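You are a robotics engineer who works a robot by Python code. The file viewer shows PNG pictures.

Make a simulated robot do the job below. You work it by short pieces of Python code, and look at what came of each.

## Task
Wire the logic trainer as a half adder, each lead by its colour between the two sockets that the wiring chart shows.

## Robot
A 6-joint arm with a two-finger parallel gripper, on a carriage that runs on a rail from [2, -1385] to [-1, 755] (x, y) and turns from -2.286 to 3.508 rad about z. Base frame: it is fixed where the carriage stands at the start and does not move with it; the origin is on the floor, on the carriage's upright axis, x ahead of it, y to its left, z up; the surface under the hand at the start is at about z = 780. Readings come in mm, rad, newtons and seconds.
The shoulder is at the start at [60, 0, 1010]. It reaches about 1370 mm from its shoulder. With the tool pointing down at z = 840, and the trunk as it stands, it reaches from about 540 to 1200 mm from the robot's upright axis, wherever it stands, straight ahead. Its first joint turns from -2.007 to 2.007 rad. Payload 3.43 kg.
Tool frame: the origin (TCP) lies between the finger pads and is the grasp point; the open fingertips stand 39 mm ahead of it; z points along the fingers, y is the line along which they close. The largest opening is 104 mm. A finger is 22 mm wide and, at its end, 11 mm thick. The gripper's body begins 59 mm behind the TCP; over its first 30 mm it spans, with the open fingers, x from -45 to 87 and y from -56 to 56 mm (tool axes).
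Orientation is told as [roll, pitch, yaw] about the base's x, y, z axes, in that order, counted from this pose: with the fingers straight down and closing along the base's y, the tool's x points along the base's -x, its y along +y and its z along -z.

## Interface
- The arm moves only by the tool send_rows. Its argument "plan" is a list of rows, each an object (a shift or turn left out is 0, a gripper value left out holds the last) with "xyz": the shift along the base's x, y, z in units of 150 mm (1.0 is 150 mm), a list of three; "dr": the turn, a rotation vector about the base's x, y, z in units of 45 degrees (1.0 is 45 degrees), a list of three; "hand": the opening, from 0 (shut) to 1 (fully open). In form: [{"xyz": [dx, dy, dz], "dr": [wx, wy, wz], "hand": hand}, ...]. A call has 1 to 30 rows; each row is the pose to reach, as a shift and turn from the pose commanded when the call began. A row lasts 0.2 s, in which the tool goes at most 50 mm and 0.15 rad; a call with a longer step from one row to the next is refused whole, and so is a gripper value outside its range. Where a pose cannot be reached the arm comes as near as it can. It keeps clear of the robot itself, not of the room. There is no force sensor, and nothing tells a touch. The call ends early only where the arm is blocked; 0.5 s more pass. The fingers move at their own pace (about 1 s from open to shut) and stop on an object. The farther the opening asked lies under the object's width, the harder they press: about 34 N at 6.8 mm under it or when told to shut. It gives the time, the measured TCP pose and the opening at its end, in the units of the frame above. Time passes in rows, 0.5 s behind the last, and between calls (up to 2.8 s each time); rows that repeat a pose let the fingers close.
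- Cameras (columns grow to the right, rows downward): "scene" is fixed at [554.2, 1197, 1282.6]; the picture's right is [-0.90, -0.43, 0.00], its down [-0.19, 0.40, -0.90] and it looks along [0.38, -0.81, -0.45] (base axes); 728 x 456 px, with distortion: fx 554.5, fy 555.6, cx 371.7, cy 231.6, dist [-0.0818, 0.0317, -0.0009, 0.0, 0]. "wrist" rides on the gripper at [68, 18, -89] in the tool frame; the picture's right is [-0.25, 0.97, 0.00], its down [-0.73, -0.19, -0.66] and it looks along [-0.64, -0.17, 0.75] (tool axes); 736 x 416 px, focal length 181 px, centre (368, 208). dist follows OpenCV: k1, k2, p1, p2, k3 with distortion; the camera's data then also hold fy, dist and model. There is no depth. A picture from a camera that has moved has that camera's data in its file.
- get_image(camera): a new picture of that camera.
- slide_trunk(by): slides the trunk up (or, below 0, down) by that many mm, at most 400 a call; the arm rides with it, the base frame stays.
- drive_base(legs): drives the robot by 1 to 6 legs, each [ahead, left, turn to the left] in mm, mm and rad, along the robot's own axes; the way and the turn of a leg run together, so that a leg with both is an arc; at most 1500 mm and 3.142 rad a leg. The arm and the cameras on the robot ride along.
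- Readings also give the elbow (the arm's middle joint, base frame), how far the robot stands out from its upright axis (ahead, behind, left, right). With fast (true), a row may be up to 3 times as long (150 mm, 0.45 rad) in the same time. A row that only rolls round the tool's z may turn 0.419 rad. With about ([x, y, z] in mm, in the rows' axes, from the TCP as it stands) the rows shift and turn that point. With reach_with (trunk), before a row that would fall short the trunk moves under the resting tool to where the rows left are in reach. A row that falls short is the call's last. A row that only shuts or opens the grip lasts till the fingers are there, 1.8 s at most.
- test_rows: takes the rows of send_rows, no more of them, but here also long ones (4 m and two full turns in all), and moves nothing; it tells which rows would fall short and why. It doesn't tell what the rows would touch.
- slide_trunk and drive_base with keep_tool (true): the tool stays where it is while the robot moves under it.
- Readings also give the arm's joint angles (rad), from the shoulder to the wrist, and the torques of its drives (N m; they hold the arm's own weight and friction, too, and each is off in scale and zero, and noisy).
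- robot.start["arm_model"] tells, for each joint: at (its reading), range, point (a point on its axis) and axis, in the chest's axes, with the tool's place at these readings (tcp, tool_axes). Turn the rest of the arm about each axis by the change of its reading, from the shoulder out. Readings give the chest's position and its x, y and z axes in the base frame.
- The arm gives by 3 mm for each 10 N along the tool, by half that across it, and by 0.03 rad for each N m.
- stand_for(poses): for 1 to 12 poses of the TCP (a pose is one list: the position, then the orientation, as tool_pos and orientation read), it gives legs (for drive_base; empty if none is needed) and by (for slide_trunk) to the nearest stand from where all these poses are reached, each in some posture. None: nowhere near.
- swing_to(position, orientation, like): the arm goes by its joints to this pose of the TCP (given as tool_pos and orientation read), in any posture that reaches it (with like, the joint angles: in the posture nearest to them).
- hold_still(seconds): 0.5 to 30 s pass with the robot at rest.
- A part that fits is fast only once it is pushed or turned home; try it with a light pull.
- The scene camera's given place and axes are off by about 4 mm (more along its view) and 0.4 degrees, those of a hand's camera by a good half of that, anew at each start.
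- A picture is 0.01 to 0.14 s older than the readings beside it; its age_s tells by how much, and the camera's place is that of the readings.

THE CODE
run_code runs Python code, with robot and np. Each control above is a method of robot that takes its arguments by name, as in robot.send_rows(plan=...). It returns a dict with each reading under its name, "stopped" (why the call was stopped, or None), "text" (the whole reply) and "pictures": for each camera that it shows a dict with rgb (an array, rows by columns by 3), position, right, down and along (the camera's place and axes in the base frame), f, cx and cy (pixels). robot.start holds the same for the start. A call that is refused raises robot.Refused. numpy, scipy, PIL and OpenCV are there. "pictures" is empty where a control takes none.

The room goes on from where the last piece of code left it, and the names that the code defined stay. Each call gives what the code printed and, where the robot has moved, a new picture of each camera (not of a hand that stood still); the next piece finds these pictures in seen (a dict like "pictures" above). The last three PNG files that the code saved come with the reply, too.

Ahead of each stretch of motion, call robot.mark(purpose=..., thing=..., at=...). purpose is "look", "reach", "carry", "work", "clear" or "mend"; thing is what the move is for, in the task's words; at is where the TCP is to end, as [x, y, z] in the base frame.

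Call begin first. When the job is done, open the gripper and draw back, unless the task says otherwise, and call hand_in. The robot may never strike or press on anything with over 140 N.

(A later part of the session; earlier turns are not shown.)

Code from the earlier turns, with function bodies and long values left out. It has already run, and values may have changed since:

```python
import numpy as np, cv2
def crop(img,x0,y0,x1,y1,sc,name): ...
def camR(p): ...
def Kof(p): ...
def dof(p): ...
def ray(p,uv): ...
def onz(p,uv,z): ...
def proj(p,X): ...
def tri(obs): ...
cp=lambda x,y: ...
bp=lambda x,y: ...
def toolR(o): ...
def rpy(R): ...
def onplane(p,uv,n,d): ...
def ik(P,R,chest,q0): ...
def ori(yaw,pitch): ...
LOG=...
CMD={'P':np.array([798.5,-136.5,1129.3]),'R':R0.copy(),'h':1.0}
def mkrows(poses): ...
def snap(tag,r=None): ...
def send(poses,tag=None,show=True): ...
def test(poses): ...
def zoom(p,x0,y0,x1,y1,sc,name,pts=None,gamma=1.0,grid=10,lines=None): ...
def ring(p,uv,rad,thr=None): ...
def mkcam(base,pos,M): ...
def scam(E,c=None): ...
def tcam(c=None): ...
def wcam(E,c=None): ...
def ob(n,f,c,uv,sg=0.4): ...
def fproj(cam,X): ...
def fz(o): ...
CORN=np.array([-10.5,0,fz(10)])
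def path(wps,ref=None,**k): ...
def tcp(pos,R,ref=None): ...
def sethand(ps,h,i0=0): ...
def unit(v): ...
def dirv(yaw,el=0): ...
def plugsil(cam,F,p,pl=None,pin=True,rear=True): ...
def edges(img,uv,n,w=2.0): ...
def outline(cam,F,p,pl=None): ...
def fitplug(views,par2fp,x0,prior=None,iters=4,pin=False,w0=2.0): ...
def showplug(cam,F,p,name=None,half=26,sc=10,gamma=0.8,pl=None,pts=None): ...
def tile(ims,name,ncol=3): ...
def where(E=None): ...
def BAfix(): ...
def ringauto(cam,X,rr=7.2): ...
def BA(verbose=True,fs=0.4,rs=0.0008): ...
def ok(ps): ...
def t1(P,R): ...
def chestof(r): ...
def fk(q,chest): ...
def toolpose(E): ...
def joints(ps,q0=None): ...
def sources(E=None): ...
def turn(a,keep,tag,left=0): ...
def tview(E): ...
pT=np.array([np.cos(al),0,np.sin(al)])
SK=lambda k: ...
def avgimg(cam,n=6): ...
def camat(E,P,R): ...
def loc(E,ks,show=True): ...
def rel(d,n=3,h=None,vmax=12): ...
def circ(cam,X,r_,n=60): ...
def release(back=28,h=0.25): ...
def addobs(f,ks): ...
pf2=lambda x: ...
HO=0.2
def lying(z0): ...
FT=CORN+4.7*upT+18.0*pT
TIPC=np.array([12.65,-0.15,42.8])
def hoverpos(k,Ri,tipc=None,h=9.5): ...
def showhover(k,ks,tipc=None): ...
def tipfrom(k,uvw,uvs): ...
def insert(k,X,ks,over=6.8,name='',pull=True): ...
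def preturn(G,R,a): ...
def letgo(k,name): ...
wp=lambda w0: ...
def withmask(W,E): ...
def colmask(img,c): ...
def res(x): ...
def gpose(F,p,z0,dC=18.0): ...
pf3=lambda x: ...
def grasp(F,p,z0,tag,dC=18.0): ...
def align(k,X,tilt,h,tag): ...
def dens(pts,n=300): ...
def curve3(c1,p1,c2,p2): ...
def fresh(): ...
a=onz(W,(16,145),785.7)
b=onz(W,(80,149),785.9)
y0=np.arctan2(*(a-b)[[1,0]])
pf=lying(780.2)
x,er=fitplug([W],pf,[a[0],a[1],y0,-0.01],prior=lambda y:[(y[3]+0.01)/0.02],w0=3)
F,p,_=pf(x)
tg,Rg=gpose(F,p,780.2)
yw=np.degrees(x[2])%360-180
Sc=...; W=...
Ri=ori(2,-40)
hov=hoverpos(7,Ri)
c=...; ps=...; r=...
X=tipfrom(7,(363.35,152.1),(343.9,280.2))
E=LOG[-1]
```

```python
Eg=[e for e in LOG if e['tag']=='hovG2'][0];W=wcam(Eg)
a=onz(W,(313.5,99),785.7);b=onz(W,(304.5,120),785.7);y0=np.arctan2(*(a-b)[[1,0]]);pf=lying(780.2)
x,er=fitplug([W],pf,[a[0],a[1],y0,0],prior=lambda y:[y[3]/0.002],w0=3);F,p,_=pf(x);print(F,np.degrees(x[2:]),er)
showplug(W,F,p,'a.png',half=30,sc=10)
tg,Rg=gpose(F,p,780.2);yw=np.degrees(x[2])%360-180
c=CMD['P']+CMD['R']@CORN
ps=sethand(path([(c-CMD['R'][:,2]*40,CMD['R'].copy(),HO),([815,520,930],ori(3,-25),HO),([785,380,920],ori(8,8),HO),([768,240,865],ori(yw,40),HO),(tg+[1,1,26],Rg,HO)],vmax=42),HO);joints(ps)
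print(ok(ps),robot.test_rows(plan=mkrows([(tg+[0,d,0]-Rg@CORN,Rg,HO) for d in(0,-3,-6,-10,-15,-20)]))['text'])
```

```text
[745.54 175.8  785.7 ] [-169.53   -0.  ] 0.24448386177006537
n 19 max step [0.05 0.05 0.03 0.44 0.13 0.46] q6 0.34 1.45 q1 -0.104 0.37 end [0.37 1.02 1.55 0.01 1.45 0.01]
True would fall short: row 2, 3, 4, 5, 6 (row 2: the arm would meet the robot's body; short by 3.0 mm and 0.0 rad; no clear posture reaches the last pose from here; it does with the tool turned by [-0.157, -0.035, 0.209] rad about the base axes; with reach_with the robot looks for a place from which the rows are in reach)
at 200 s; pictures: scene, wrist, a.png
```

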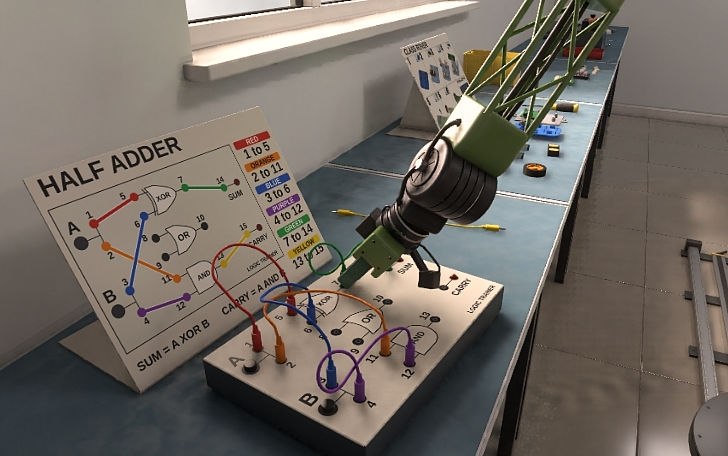

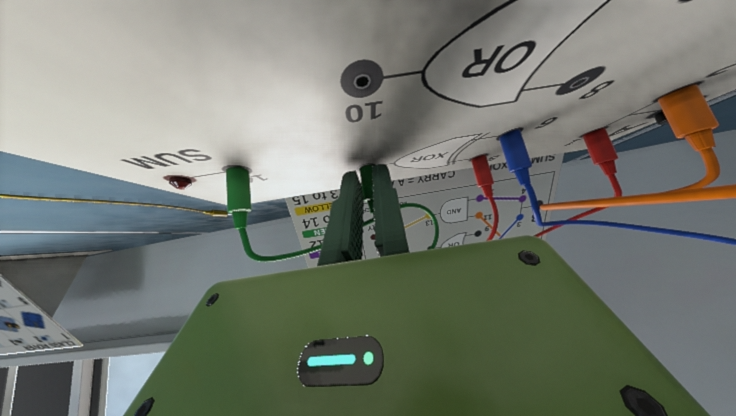

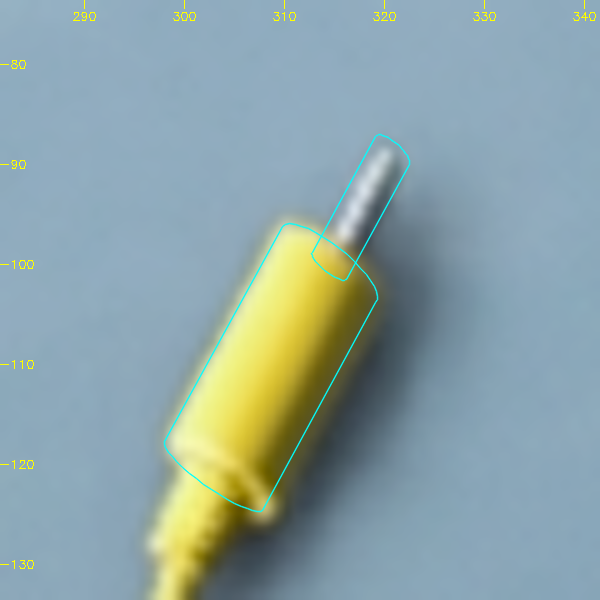

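```python
G,Rp=preturn(tg+[1,1,28],Rg,-0.07)
ps=sethand(path([(c-CMD['R'][:,2]*40,CMD['R'].copy(),HO),([810,520,930],ori(3,-25),HO),([775,390,920],ori(8,10),HO),([755,275,865],ori(yw+3,41),HO),(G,Rp,HO)],vmax=42),HO);joints(ps)
if ok(ps):
    letgo(7,'green')
    robot.mark(purpose='reach',thing='yellow lead, first plug',at=tcp(tg,Rg))
    send(ps,None)
    r=turn(-0.07,False,'hovY1');E=LOG[-1];W=withmask(wcam(E),E);y0=x[2]
    x,er=fitplug([W],pf,x,prior=lambda y:[y[3]/0.002,(y[2]-y0)/0.02],w0=2.5);F,p,_=pf(x);print(F,np.degrees(x[2:]),er)
    showplug(W,F,p,'a.png',half=35,sc=10)
```

```text
n 19 max step [0.04 0.05 0.04 0.44 0.13 0.45] q6 0.34 1.44 q1 -0.105 0.295 end [0.3  1.02 1.55 0.02 1.44 0.01]
None t 204.8 pos [759.4, 236.0, 830.8] err [-0.09  0.47 -0.42] rerr mrad [ 0.29 -3.7   2.96] open 20.3 q [0.295, 1.021, 0.0, 1.546, 0.016, 1.445, 0.01] tq [-1.2, -77.32, -4.66, -7.98, 0.36, 1.73, 0.3] chest [1.6, 0.1, 1009.2]
t: 205.8
tool_pos: [773.2, 183.0, 832.3]
orientation: [0.0, 0.871, 0.186]
opening: 20.3
joint angles: [0.295, 1.021, 0.0, 1.546, 0.014, 1.445, 0.01]
joint torques: [0.11, -76.09, -3.93, -8.03, 0.41, 1.81, 0.32]
elbow: [652.4, 154.0, 1332.0]
trunk travel left (down, up): [-625.0, 365.0]
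robot x, y, heading: [-1.6, -0.2, 0.504]
stands out: [993.0, 891.0, 930.0, 1483.0]
chest position: [1.4, 0.0, 1009.2]
chest axes: [[0.8775, 0.4796, 0.0], [-0.4796, 0.8775, 0.0001], [0.0, -0.0001, 1.0]]
corner [764.95 179.98 809.14] act-cmd [0. 0. 0.] rot [0. 0. 0.]
cam [ 0.37 -0.26  0.62] fk [ 0.8   0.08 -0.33] read [-1.54  1.17  1.02] cmd [0. 0. 0.]
[745.97 175.63 785.7 ] [-168.68   -0.  ] 0.16657935080832542
at 206 s; pictures: scene, wrist, a.png
```

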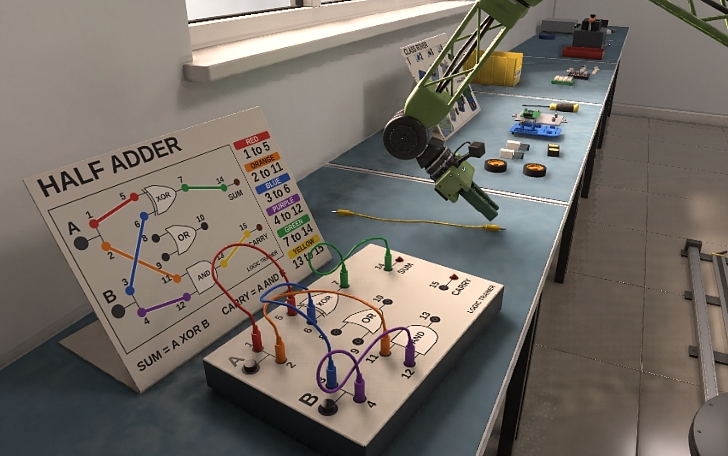

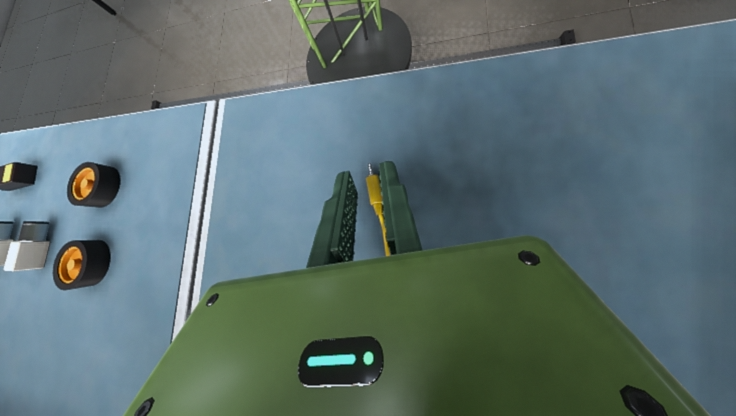

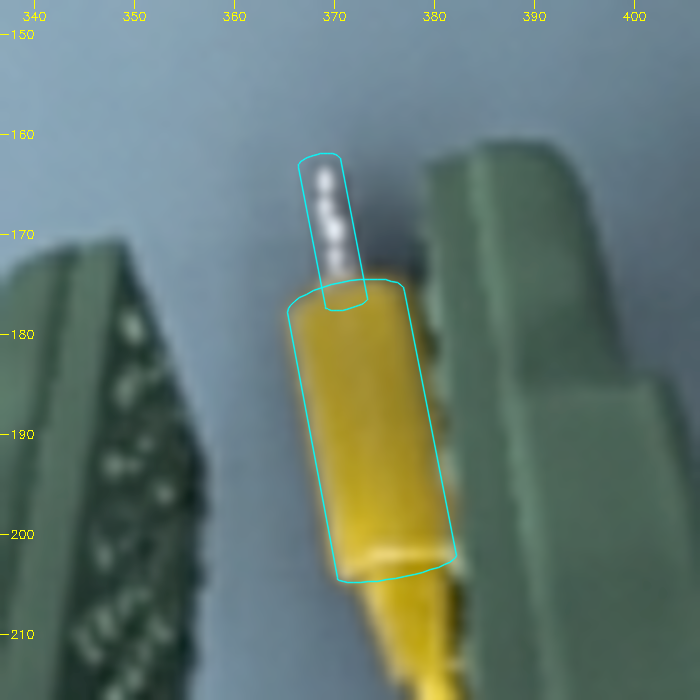

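```python
r=grasp(F,p,780.2,'gripY1');E=LOG[-1]
showplug(tview(E),FT,pT,'c.png',half=28,sc=11)
Ri=ori(-6,-40);hov=hoverpos(15,Ri)
if 10<r['opening']<13.5:
    c=CMD['P']+CMD['R']@CORN
    robot.mark(purpose='carry',thing='yellow lead, first plug to socket 15',at=tcp(hov-[0,0,22],Ri))
    ps=path([(c+[4,1,45],CMD['R'].copy(),0),([780,200,975],ori(8,32),0),([755,230,1055],ori(2,17),0),([712,252,1068],ori(-3,11),0)],vmax=34,ramp=0.3)
    joints(ps)
    if ok(ps):
        send(ps,'hangY');E=LOG[-1];P,R=toolpose(E)
        zoom(E['scene'],400,40,640,330,3.5,'b.png',grid=20)
```

```text
gripY1 t 207.5 pos [772.7, 180.8, 804.8] err [-0.75 -0.33  1.58] rerr mrad [ 0.32 -1.63 -2.66] open 11.6 q [0.295, 1.052, 0.0, 1.546, 0.009, 1.415, 0.007] tq [-2.87, -78.38, -3.5, -7.31, 0.23, 1.49, 0.29] chest [1.4, 0.0, 1009.2]
corner [763.41 178.88 781.17] act-cmd [-0.21 -0.28  0.07] rot [ 1.06 -1.83 -2.99]
target [763.62 179.16 781.1 ] off [0. 0. 0.]
n 15 max step [0.02 0.06 0.06 0.01 0.09 0.06] q6 0.97 1.48 q1 0.191 0.295 end [0.19 0.5  1.86 0.08 0.97 0.31]
hangY t 210.9 pos [705.5, 252.3, 1091.5] err [-0.38 -0.02  0.01] rerr mrad [3.19 4.86 2.78] open 11.6 q [0.192, 0.497, 0.0, 1.857, 0.087, 0.972, 0.302] tq [-0.79, -54.61, -3.91, -10.76, 0.34, 0.9, 0.1] chest [1.2, 0.0, 1009.2]
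at 211 s; pictures: scene, wrist, c.png, b.png
```

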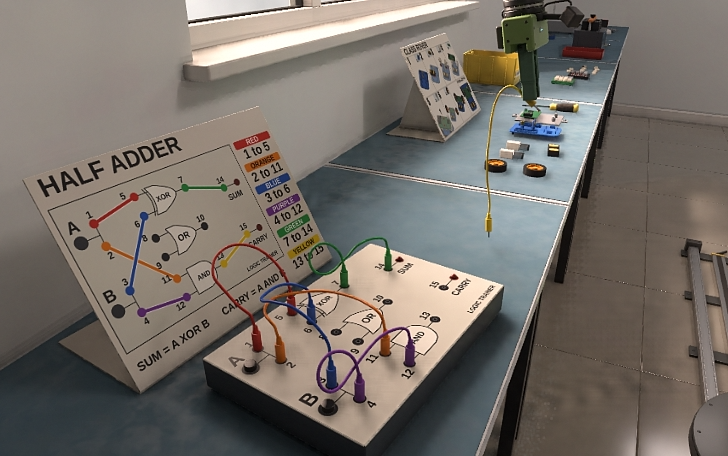

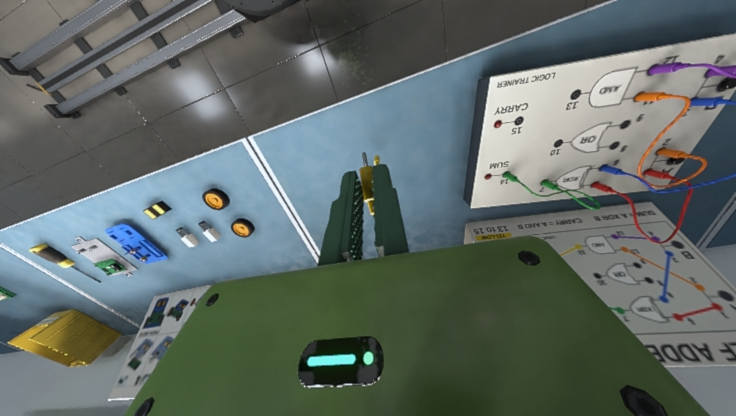

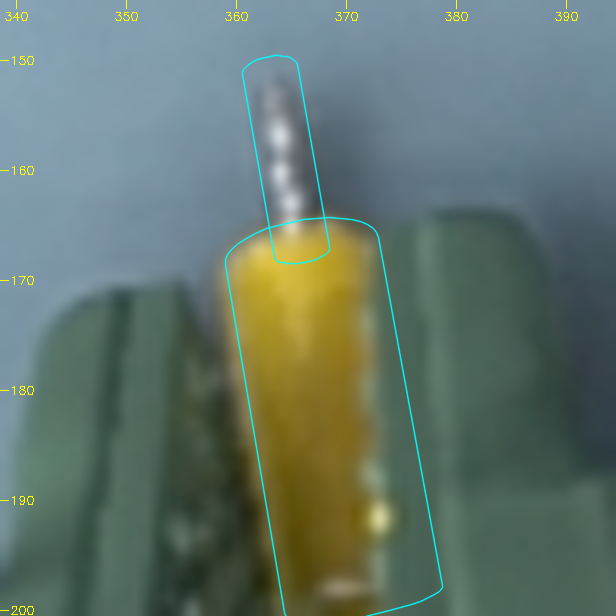

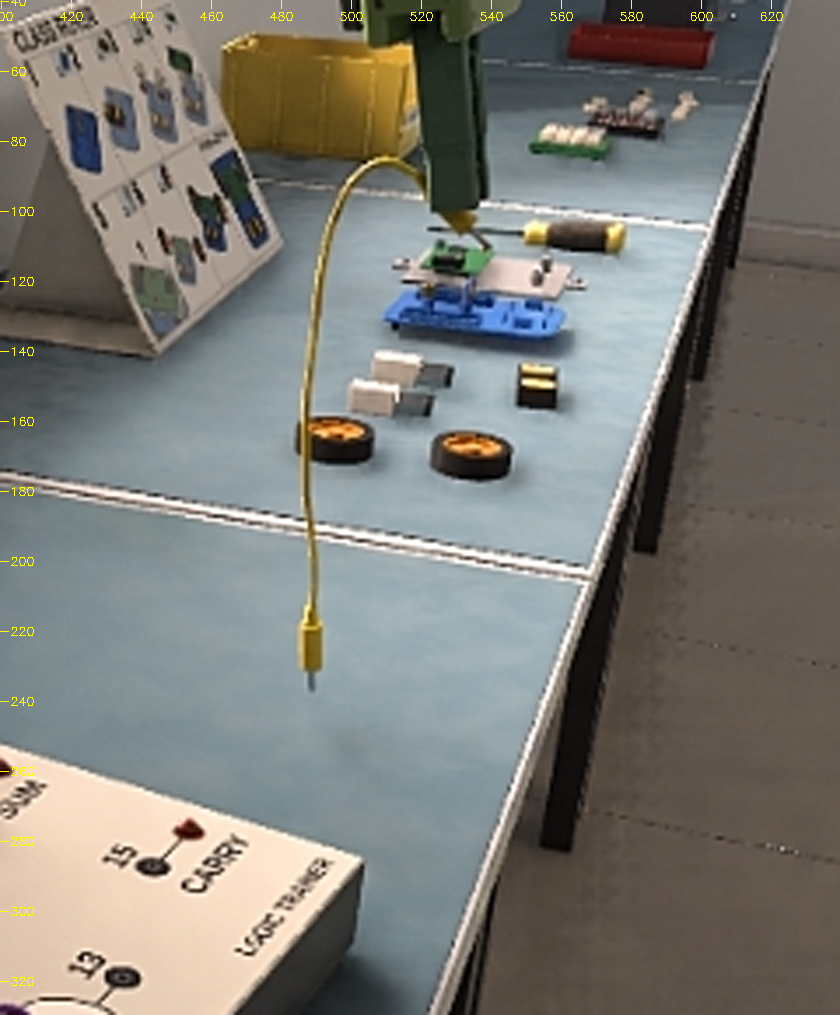

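```python
TY=TIPC-0.5*pT;hov=hoverpos(15,Ri,TY)
ps=path([([712,268,1030],ori(-4,8),0),([725,370,985],ori(-6,-8),0),([748,472,920],ori(-6,-30),0),(hov+[-3,-4,16],ori(-6,-39),0),(hov,Ri,0)],vmax=30,wmax=0.1)
joints(ps)
if ok(ps):
    r=send(ps,'hovS15');where();showhover(15,[8,9,10,13,15],TY)
```

```text
n 16 max step [0.04 0.04 0.02 0.36 0.09 0.38] q6 0.34 0.97 q1 -0.232 0.192 end [-0.23  0.8   1.97 -1.83  0.52  2.57]
hovS15 t 216.2 pos [739.6, 508.9, 881.4] err [0.21 1.57 1.37] rerr mrad [ 1.54 -0.03 -2.99] open 11.6 q [-0.232, 0.801, 0.0, 1.965, -1.81, 0.515, 2.555] tq [-0.05, -66.98, -2.78, -6.82, 0.09, 1.26, 0.32] chest [1.4, 0.1, 1009.2]
corner [761.72 505.6  871.02] act-cmd [0.34 0.58 1.01] rot [ 1.   -0.07 -4.04]
  S 8 [539.51 133.18] [ 0.19 -0.42] 0.07 7.28 True
  S 9 [572.52 109.96] [ 0.27 -0.56] 0.05 7.39 True
  S 10 [445.78 146.81] [-0.27 -0.61] 0.08 7.38 True
  S 13 [481.61  84.63] [-0.19 -1.02] 0.07 7.52 True
  S 15 [359.87 140.2 ] [-0.4  -0.77] 0.07 7.55 True
  loc corr [-0.54  0.02 -0.22] [0.48 0.14 0.38] cost 1.7
nominal tip rel [ 0.82  0.75 10.89] px w [363.3 153. ] px s [442.91 281.13] axis [ 0.  0. -1.]
at 216 s; pictures: scene, wrist, a.png, b.png
```

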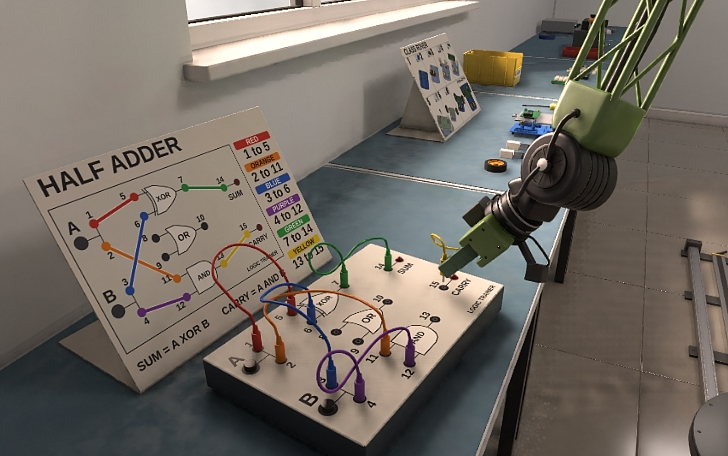

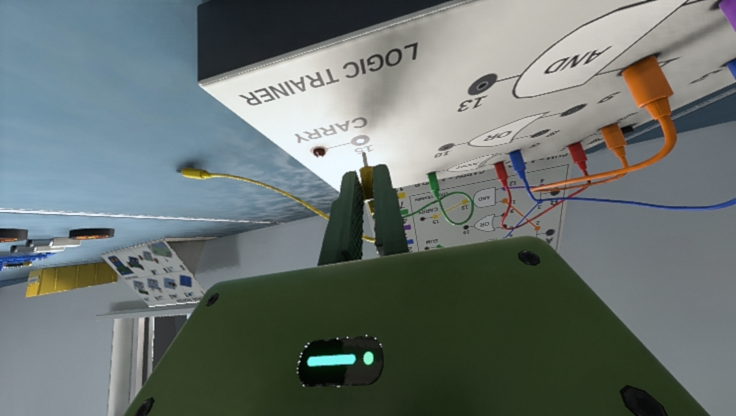

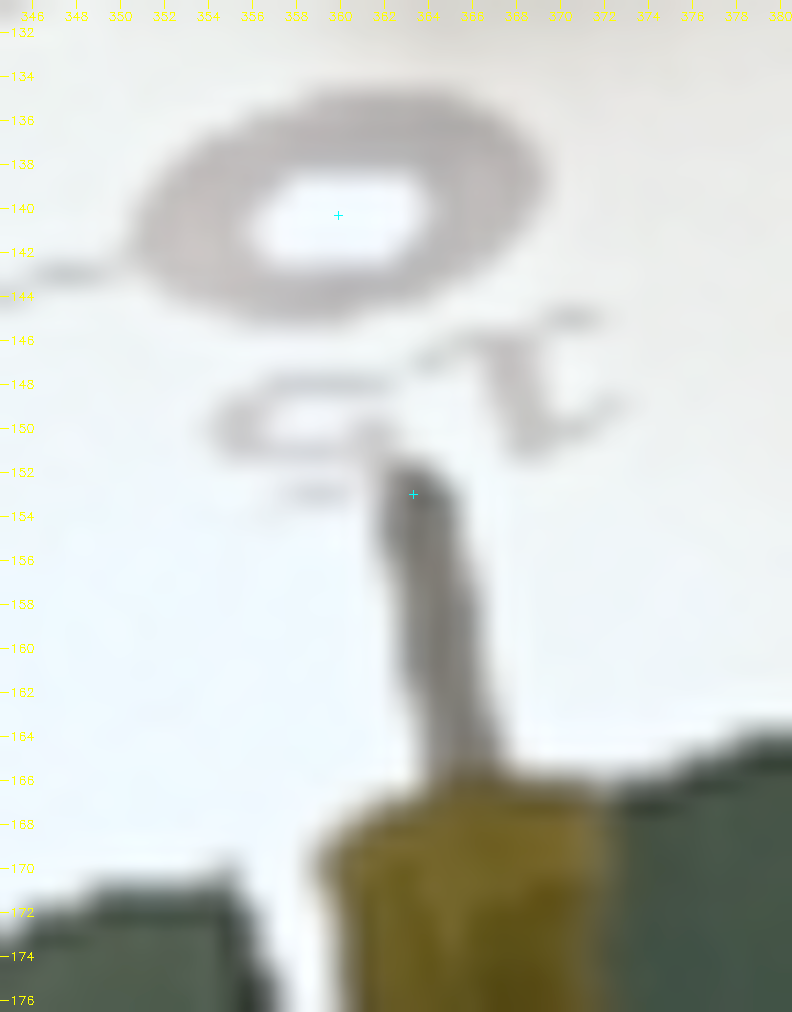

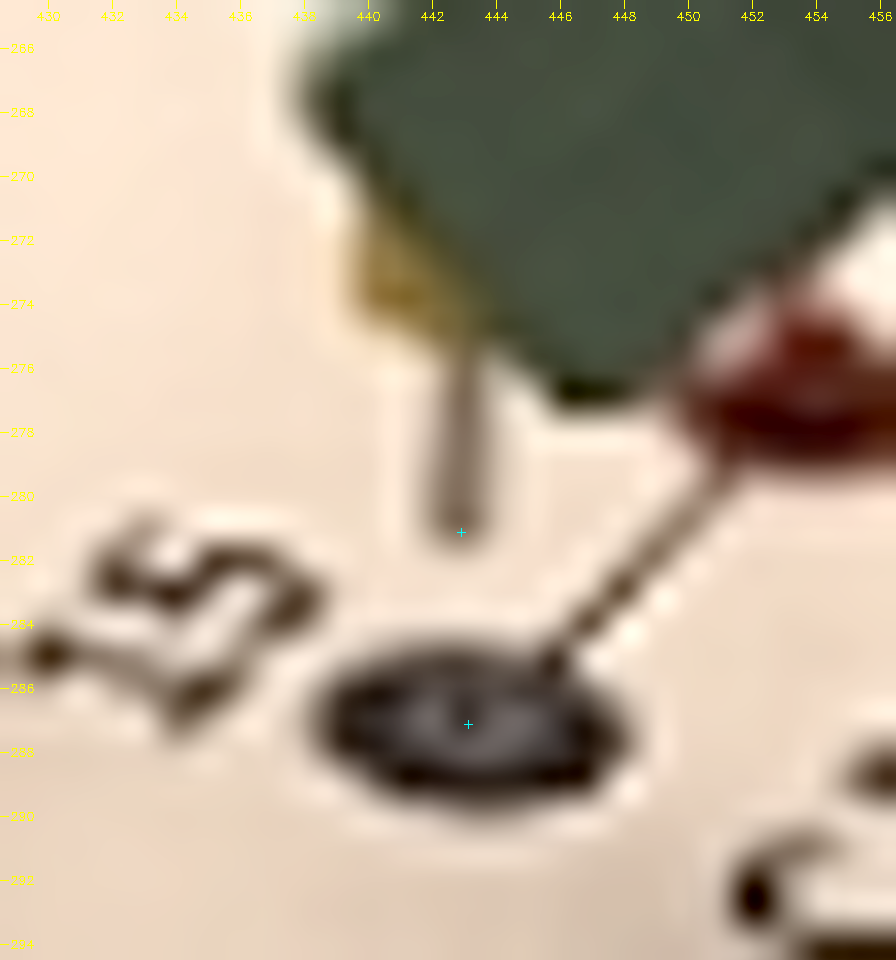

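```python
X=tipfrom(15,(363.4,153.0),(442.75,280.7))
insert(15,X,[8,9,10,13],name='yellow')
E=LOG[-1];zoom(E['scene'],390,205,530,300,8,'b.png',grid=10);zoom(E['wrist'],140,150,350,260,6,'c.png',grid=10)
```

```text
tip rel [ 1.27  0.58 11.07] [array([-0.08,  0.5 ]), array([0.03, 0.25])] tool [11.86 -0.27 42.58]
in15 t 217.9 pos [737.6, 508.3, 857.9] err [-0.52  1.55  8.35] rerr mrad [  3.81 -14.36  -1.74] open 11.6 q [-0.234, 0.834, 0.0, 1.976, -1.902, 0.539, 2.658] tq [-0.79, -49.83, -2.85, 3.82, 1.66, -1.84, 0.28] chest [-0.6, -0.3, 1009.7]
corner [759.96 505.03 847.85] act-cmd [-0.16  0.59  8.32] rot [  3.55 -15.18  -2.8 ]
tip centre rel [ -0.12  -0.16 -12.57]
pull15 t 218.8 pos [738.0, 508.3, 858.2] err [-0.12  1.55  0.05] rerr mrad [ 2.95 -1.19 -0.71] open 11.6 q [-0.232, 0.831, 0.0, 1.972, -1.88, 0.525, 2.632] tq [-1.03, -71.44, -2.82, -4.3, -0.18, 1.73, 0.33] chest [0.4, -0.4, 1009.7]
corner [760.14 505.05 847.58] act-cmd [ 0.03  0.61 -0.55] rot [ 1.93 -1.55 -2.06]
tip centre rel [ -0.21  -0.22 -12.48]
at 219 s; pictures: scene, wrist, a.png, b.png, c.png
```

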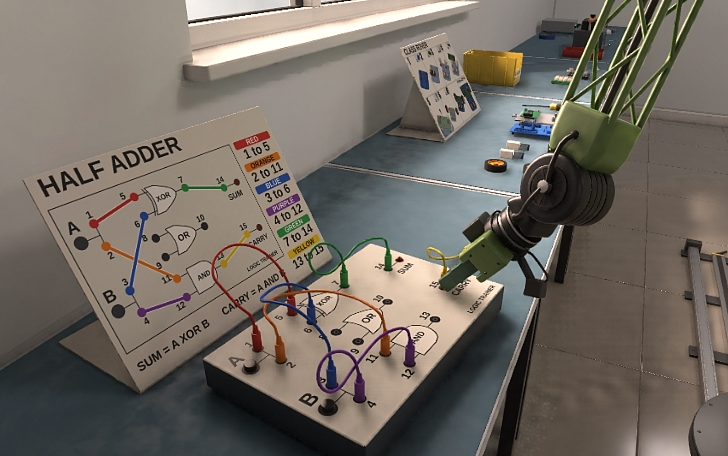

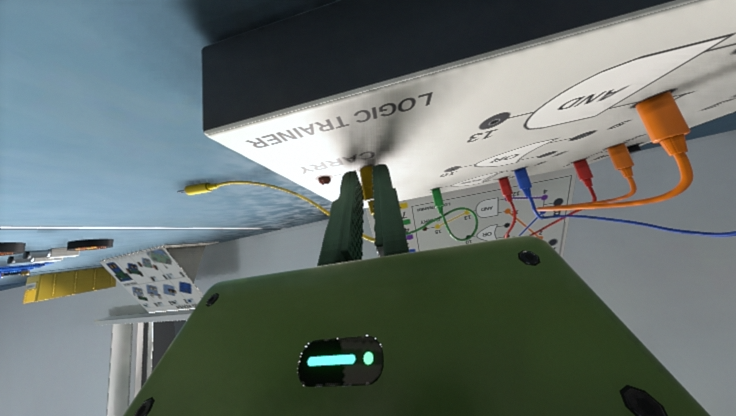

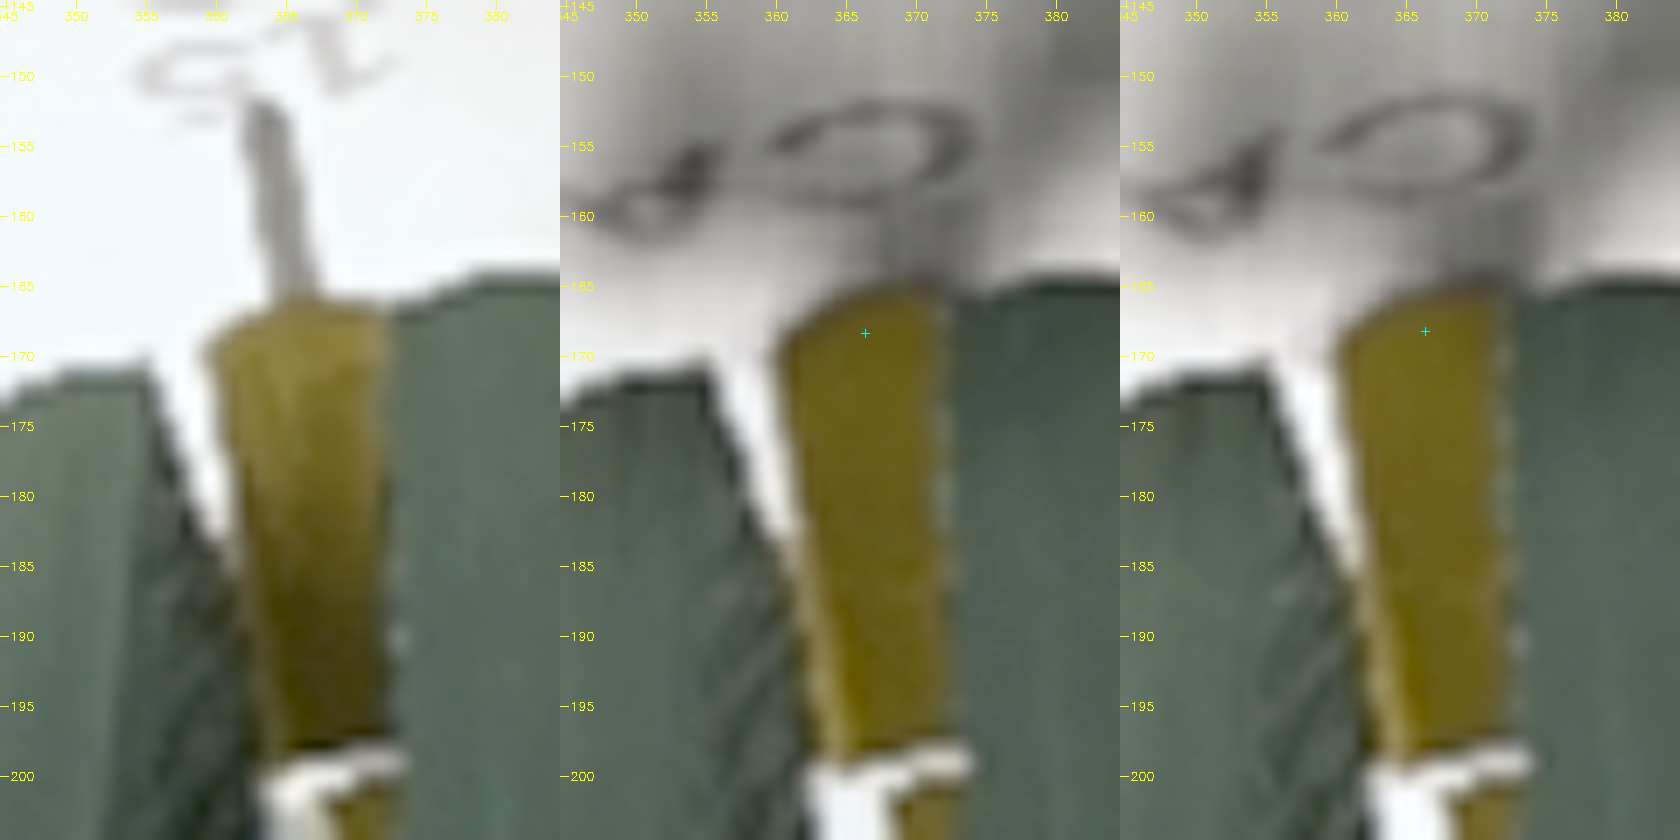

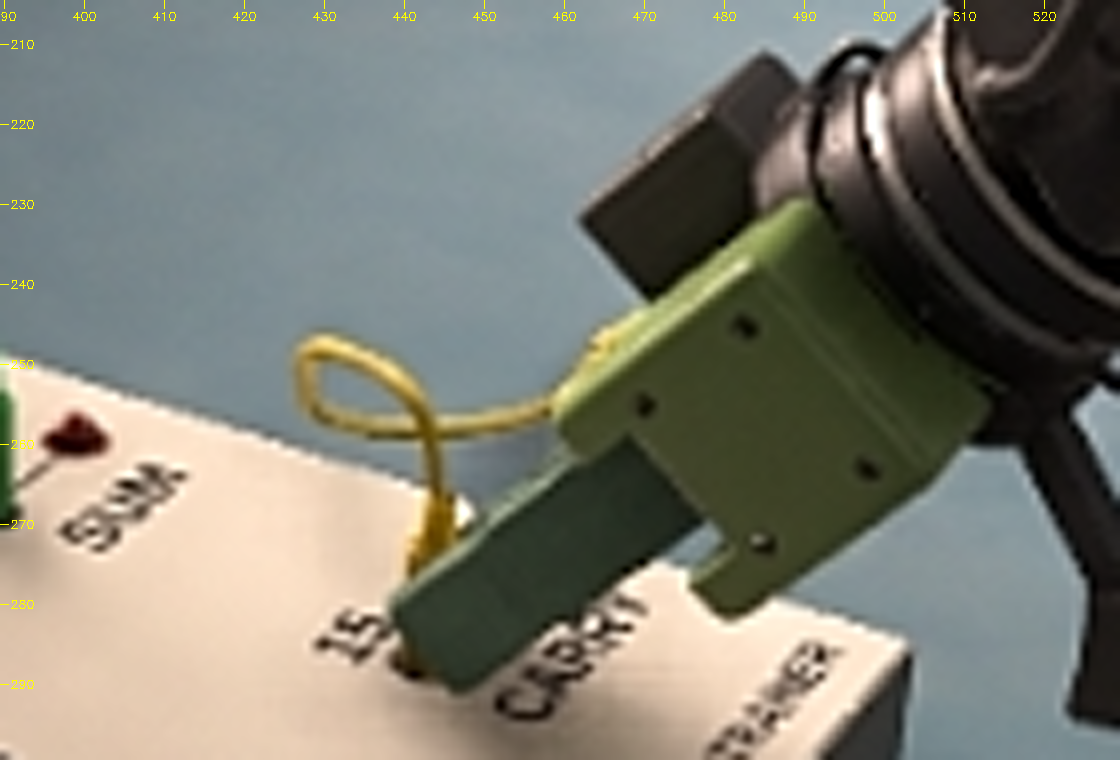

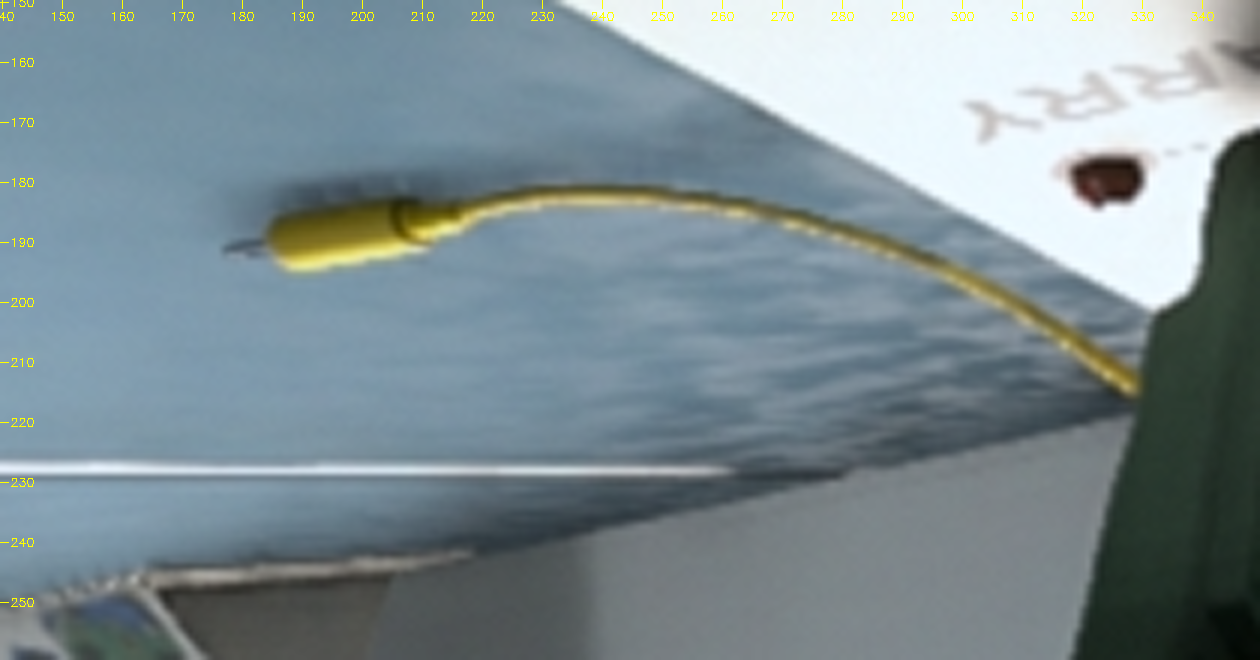

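```python
E=fresh();W=camat(E,*E['pose']);Sc=scam(E)
a=onz(W,(187.5,190.3),785.7);b=onz(W,(208.5,186.8),785.9);print(a,b,np.linalg.norm(a-b),onz(Sc,(466,247.5),785.7))
y0=np.arctan2(*(a-b)[[1,0]]);pf=lying(780.2)
x,er=fitplug([W],pf,[a[0],a[1],y0,-0.01],prior=lambda y:[(y[3]+0.01)/0.02],w0=2);F,p,_=pf(x);print(F,np.degrees(x[2:]),er)
im0=showplug(W,F,p,half=28,sc=12)
tg,Rg=gpose(F,p,780.2);yw=np.degrees(x[2])%360-180;print('yaw',yw,'gap to trainer side',(457.7-(tg[0]-675)*0.153)-tg[1])
c=CMD['P']+CMD['R']@CORN
ps=sethand(path([(c-CMD['R'][:,2]*38,CMD['R'].copy(),HO),([722,450,915],ori(-2,-16),HO),([755,335,885],ori(yw*0.6,24),HO),(tg+[0,1,26],Rg,HO)],vmax=38),HO);joints(ps)
if ok(ps) and np.linalg.norm(F-a)<8 and 20<yw<125 and tg[1]<295:
    letgo(15,'yellow')
    robot.mark(purpose='reach',thing='yellow lead, second plug',at=tcp(tg,Rg))
    send(ps,'hovY2');where();E=LOG[-1]
    W=withmask(wcam(E),E);Sc=scam(E)
    tile([im0,showplug(W,F,p,half=35,sc=10),showplug(Sc,F,p,half=25,sc=12)],'b.png')
```

```text
[773.47 266.88 785.7 ] [780.82 292.78 785.9 ] 26.9258578089551 [781.98 284.96 785.7 ]
[772.69 269.84 785.69] [-106.26   -3.29] 0.4361683895232226
yaw 73.74352048003294 gap to trainer side 154.62126030638177
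n 24 max step [0.05 0.04 0.04 0.5  0.1  0.55] q6 0.31 1.24 q1 -0.254 0.052 end [ 0.    0.99  1.62 -0.58  1.24 -0.39]
hovY2 t 225.1 pos [780.1, 298.1, 830.4] err [-0.14  1.36 -0.29] rerr mrad [-4.    3.3  -1.26] open 20.4 q [0.002, 0.991, 0.0, 1.614, -0.578, 1.241, -0.396] tq [0.06, -75.06, -3.7, -6.72, -0.04, 1.26, 0.36] chest [0.2, -0.4, 1010.0]
corner [777.26 289.03 808.  ] act-cmd [-0.53  0.68 -0.03] rot [-2.88  3.5  -0.41]
at 225 s; pictures: scene, wrist
```

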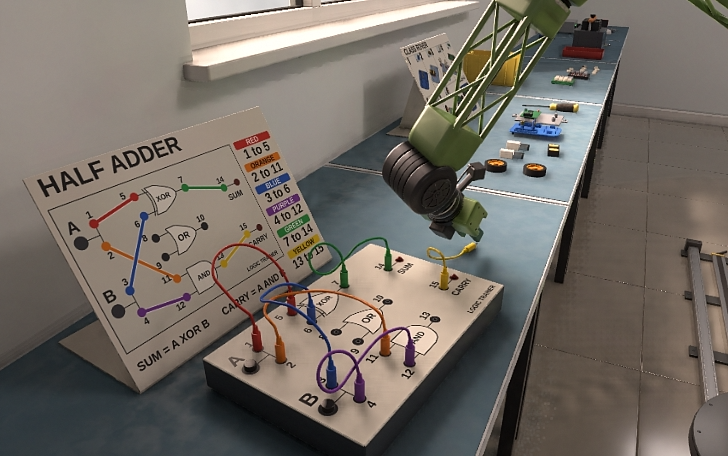

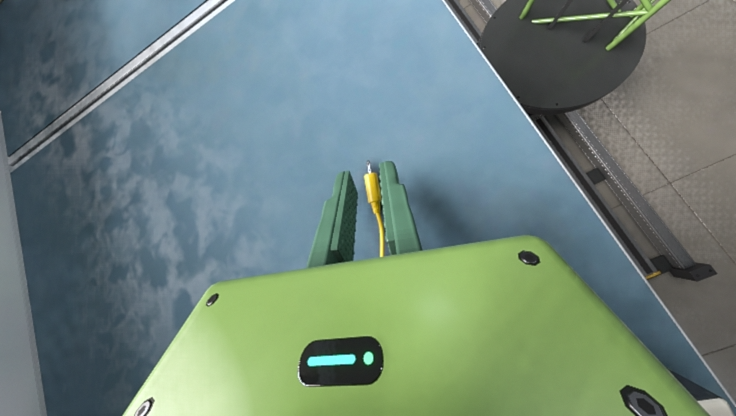

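```python
x2,er=fitplug([W],pf,np.r_[x[:3],-0.01],prior=lambda y:[(y[3]+0.005)/0.01],w0=2.5);F,p,_=pf(x2);print(F,np.degrees(x2[2:]),er)
tile([showplug(W,F,p,half=35,sc=10),showplug(Sc,F,p,half=22,sc=14)],'b.png')
```

```text
[772.82 269.15 785.7 ] [-107.83   -0.25] 0.41457276356042994
at 225 s; pictures: b.png
```

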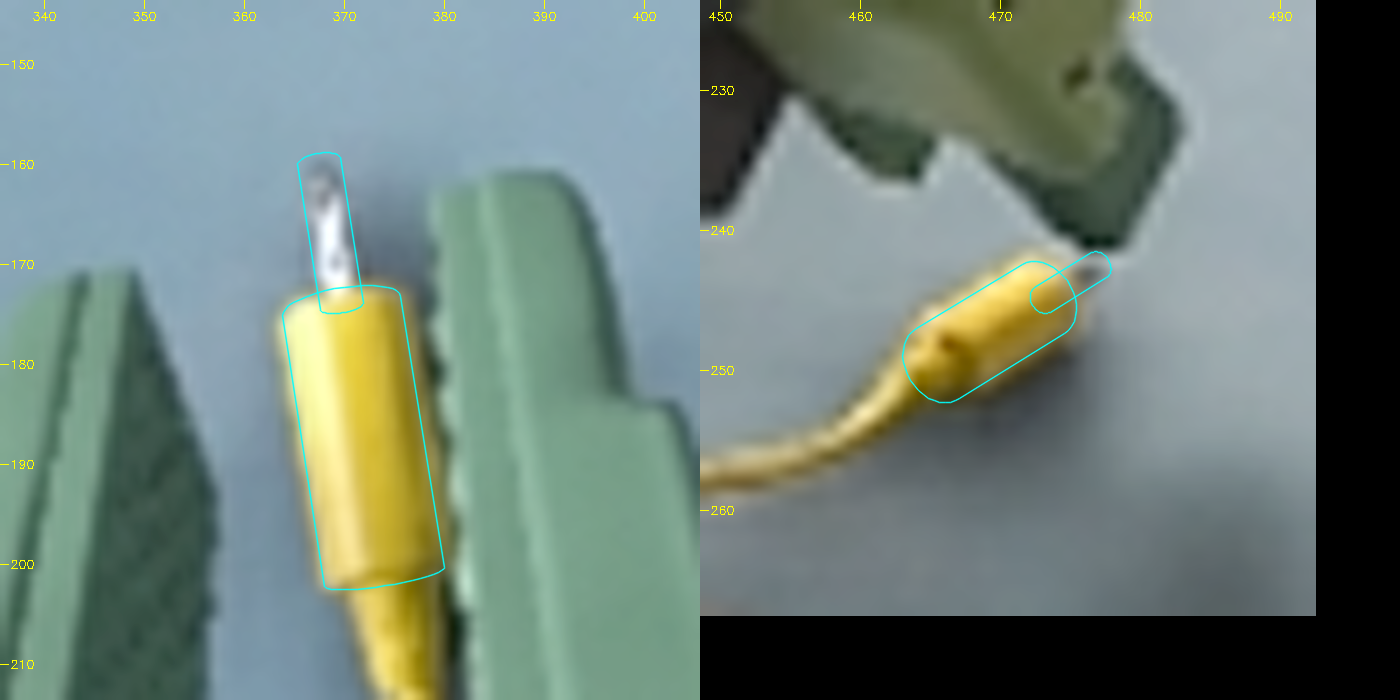

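```python
r=grasp(F,p,780.2,'gripY2');E=LOG[-1]
showplug(tview(E),FT,pT,'c.png',half=28,sc=11)
Ri=ori(0,-40);hov=hoverpos(13,Ri)
if 10<r['opening']<13.5:
    c=CMD['P']+CMD['R']@CORN
    robot.mark(purpose='carry',thing='yellow lead, second plug to socket 13',at=tcp(hov-[0,0,22],Ri))
    ps=path([(c+[0,12,45],ori(68,46),0),([758,410,945],ori(36,18),0),([738,525,995],ori(10,-12),0),([741,586,930],ori(0,-34),0),(hov+[-1,0,16],ori(0,-40),0),(hov,Ri,0)],vmax=36)
    joints(ps)
    if ok(ps):
        r=send(ps,'hovS13');where();showhover(13,[8,9,10,13])
```

```text
gripY2 t 227.0 pos [781.8, 296.7, 803.3] err [-0.11  1.62  0.01] rerr mrad [-3.49  1.12  1.34] open 11.7 q [0.003, 1.042, 0.0, 1.583, -0.585, 1.281, -0.365] tq [-1.55, -79.09, -4.39, -6.81, 0.03, 1.54, 0.4] chest [0.2, -0.5, 1010.0]
corner [779.2  285.68 780.61] act-cmd [ 0.33  0.05 -0.52] rot [-2.58  1.35  1.03]
target [778.34 286.31 781.1 ] off [-0.53  0.68 -0.03]
n 24 max step [0.04 0.04 0.03 0.38 0.1  0.44] q6 0.41 1.29 q1 -0.311 0.015 end [-0.31  0.83  1.88 -1.74  0.49  2.45]
hovS13 t 232.4 pos [722.9, 589.2, 880.0] err [-1.17  0.24 -0.53] rerr mrad [-0.77  1.13 -2.64] open 11.7 q [-0.312, 0.827, 0.0, 1.881, -1.735, 0.496, 2.44] tq [0.19, -69.91, -3.61, -7.18, 0.21, 1.25, 0.4] chest [0.2, -0.5, 1010.0]
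corner [745.16 589.05 870.45] act-cmd [-1.03  0.09 -0.06] rot [-1.8  -0.02 -2.98]
  S 8 [441.99 166.08] [-0.01 -0.66] 0.07 7.31 True
  S 9 [453.67 153.5 ] [ 0.11 -0.8 ] 0.07 7.22 True
  S 10 [369.69 173.09] [ 3.05 -2.14] 0.79 23.33 False
  S 13 [361.03 141.01] [-0.51 -1.2 ] 0.05 7.6 True
  loc corr [ 0.01 -0.13 -0.16] [0.83 0.05 0.58] cost 1.7
nominal tip rel [-0.19  0.1  10.02] px w [363.2  152.42] px s [434.99 312.96] axis [ 0. -0. -1.]
at 232 s; pictures: scene, wrist, c.png, a.png, b.png
```

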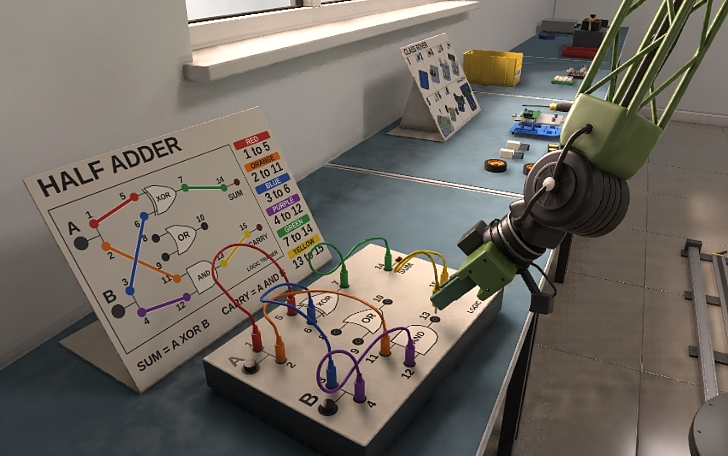

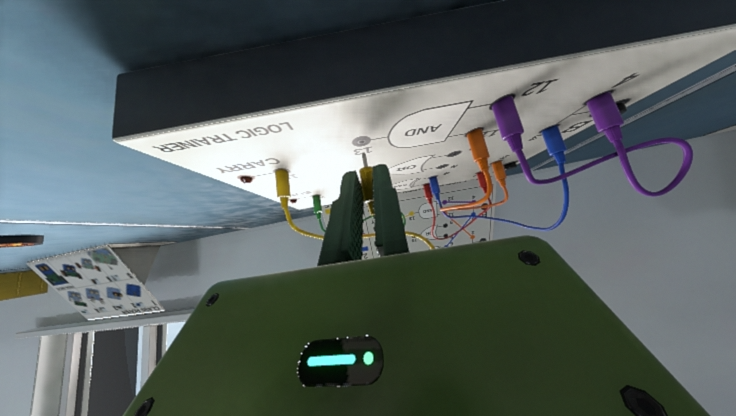

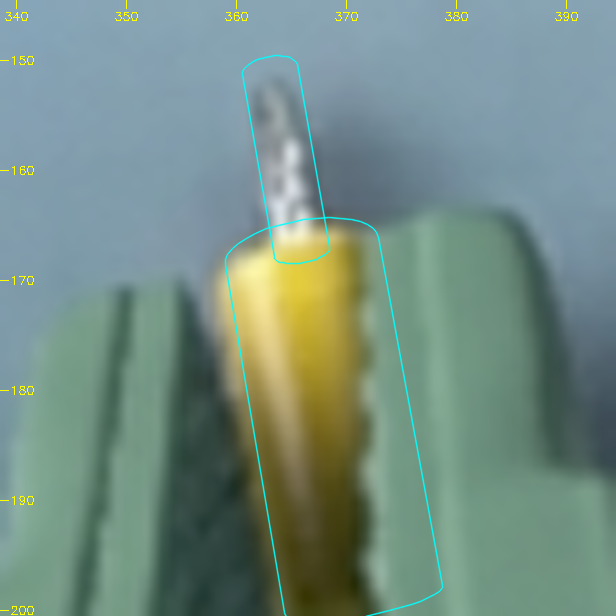

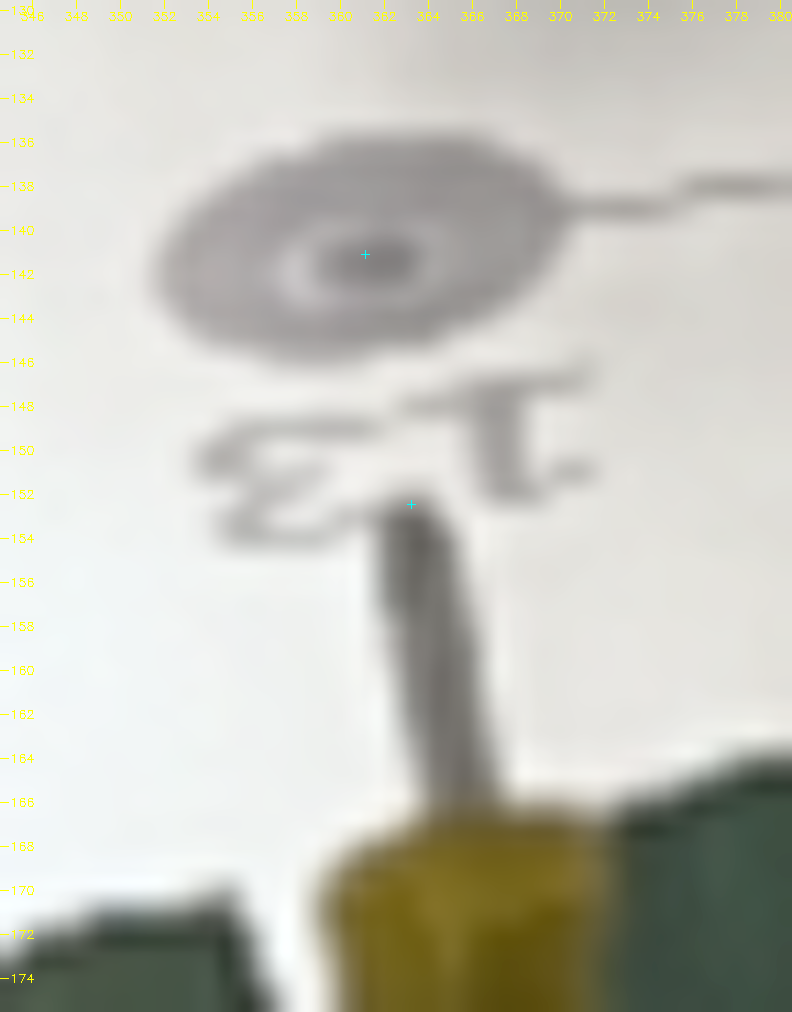

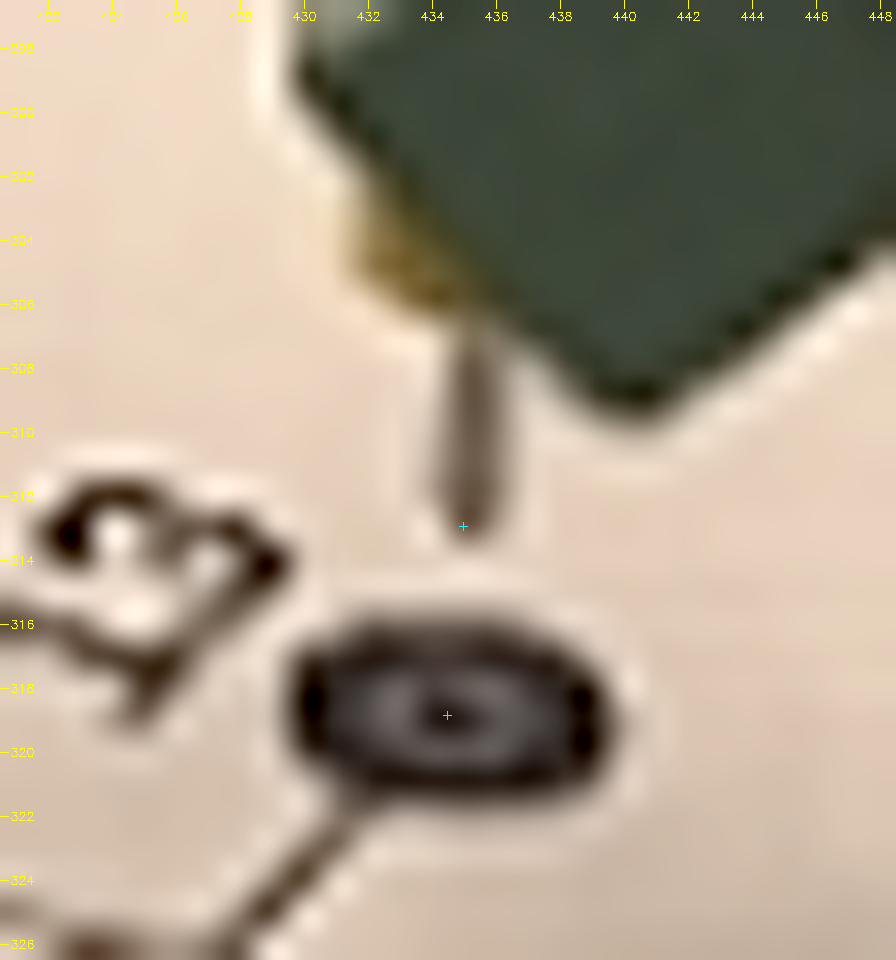

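```python
X=tipfrom(13,(363.4,153.6),(435.1,312.4))
insert(13,X,[8,9],name='yellow')
E=LOG[-1];zoom(E['wrist'],240,130,500,260,5,'b.png',grid=20);zoom(E['wrist'],430,90,736,260,4.5,'c.png',grid=20)
```

```text
tip rel [-0.28  0.14 11.  ] [array([ 0.03, -0.1 ]), array([-0.01, -0.06])] tool [12.09 -0.11 41.98]
in13 t 234.0 pos [724.2, 588.7, 857.2] err [-0.15 -0.11  7.07] rerr mrad [  0.74 -10.87  -4.35] open 11.7 q [-0.312, 0.859, 0.0, 1.885, -1.81, 0.51, 2.524] tq [-2.35, -56.78, -4.06, -1.88, 0.65, -1.23, 0.15] chest [-0.1, -1.0, 1011.2]
corner [745.91 588.5  847.86] act-cmd [-0.56 -0.32  7.75] rot [ -0.44 -10.8   -4.19]
tip centre rel [ -0.22  -0.1  -12.91]
pull13 t 234.8 pos [724.6, 588.7, 857.4] err [ 0.25 -0.11 -1.33] rerr mrad [-3.83  2.13 -4.21] open 11.7 q [-0.311, 0.855, 0.0, 1.883, -1.789, 0.499, 2.499] tq [-1.13, -75.91, -4.78, -9.12, -0.46, 1.92, 0.41] chest [-0.1, 0.4, 1009.1]
corner [746.02 589.27 846.97] act-cmd [-0.45  0.46 -1.73] rot [-3.55  1.13 -2.83]
tip centre rel [ -0.12   0.02 -12.79]
at 235 s; pictures: scene, wrist, a.png, b.png, c.png
```

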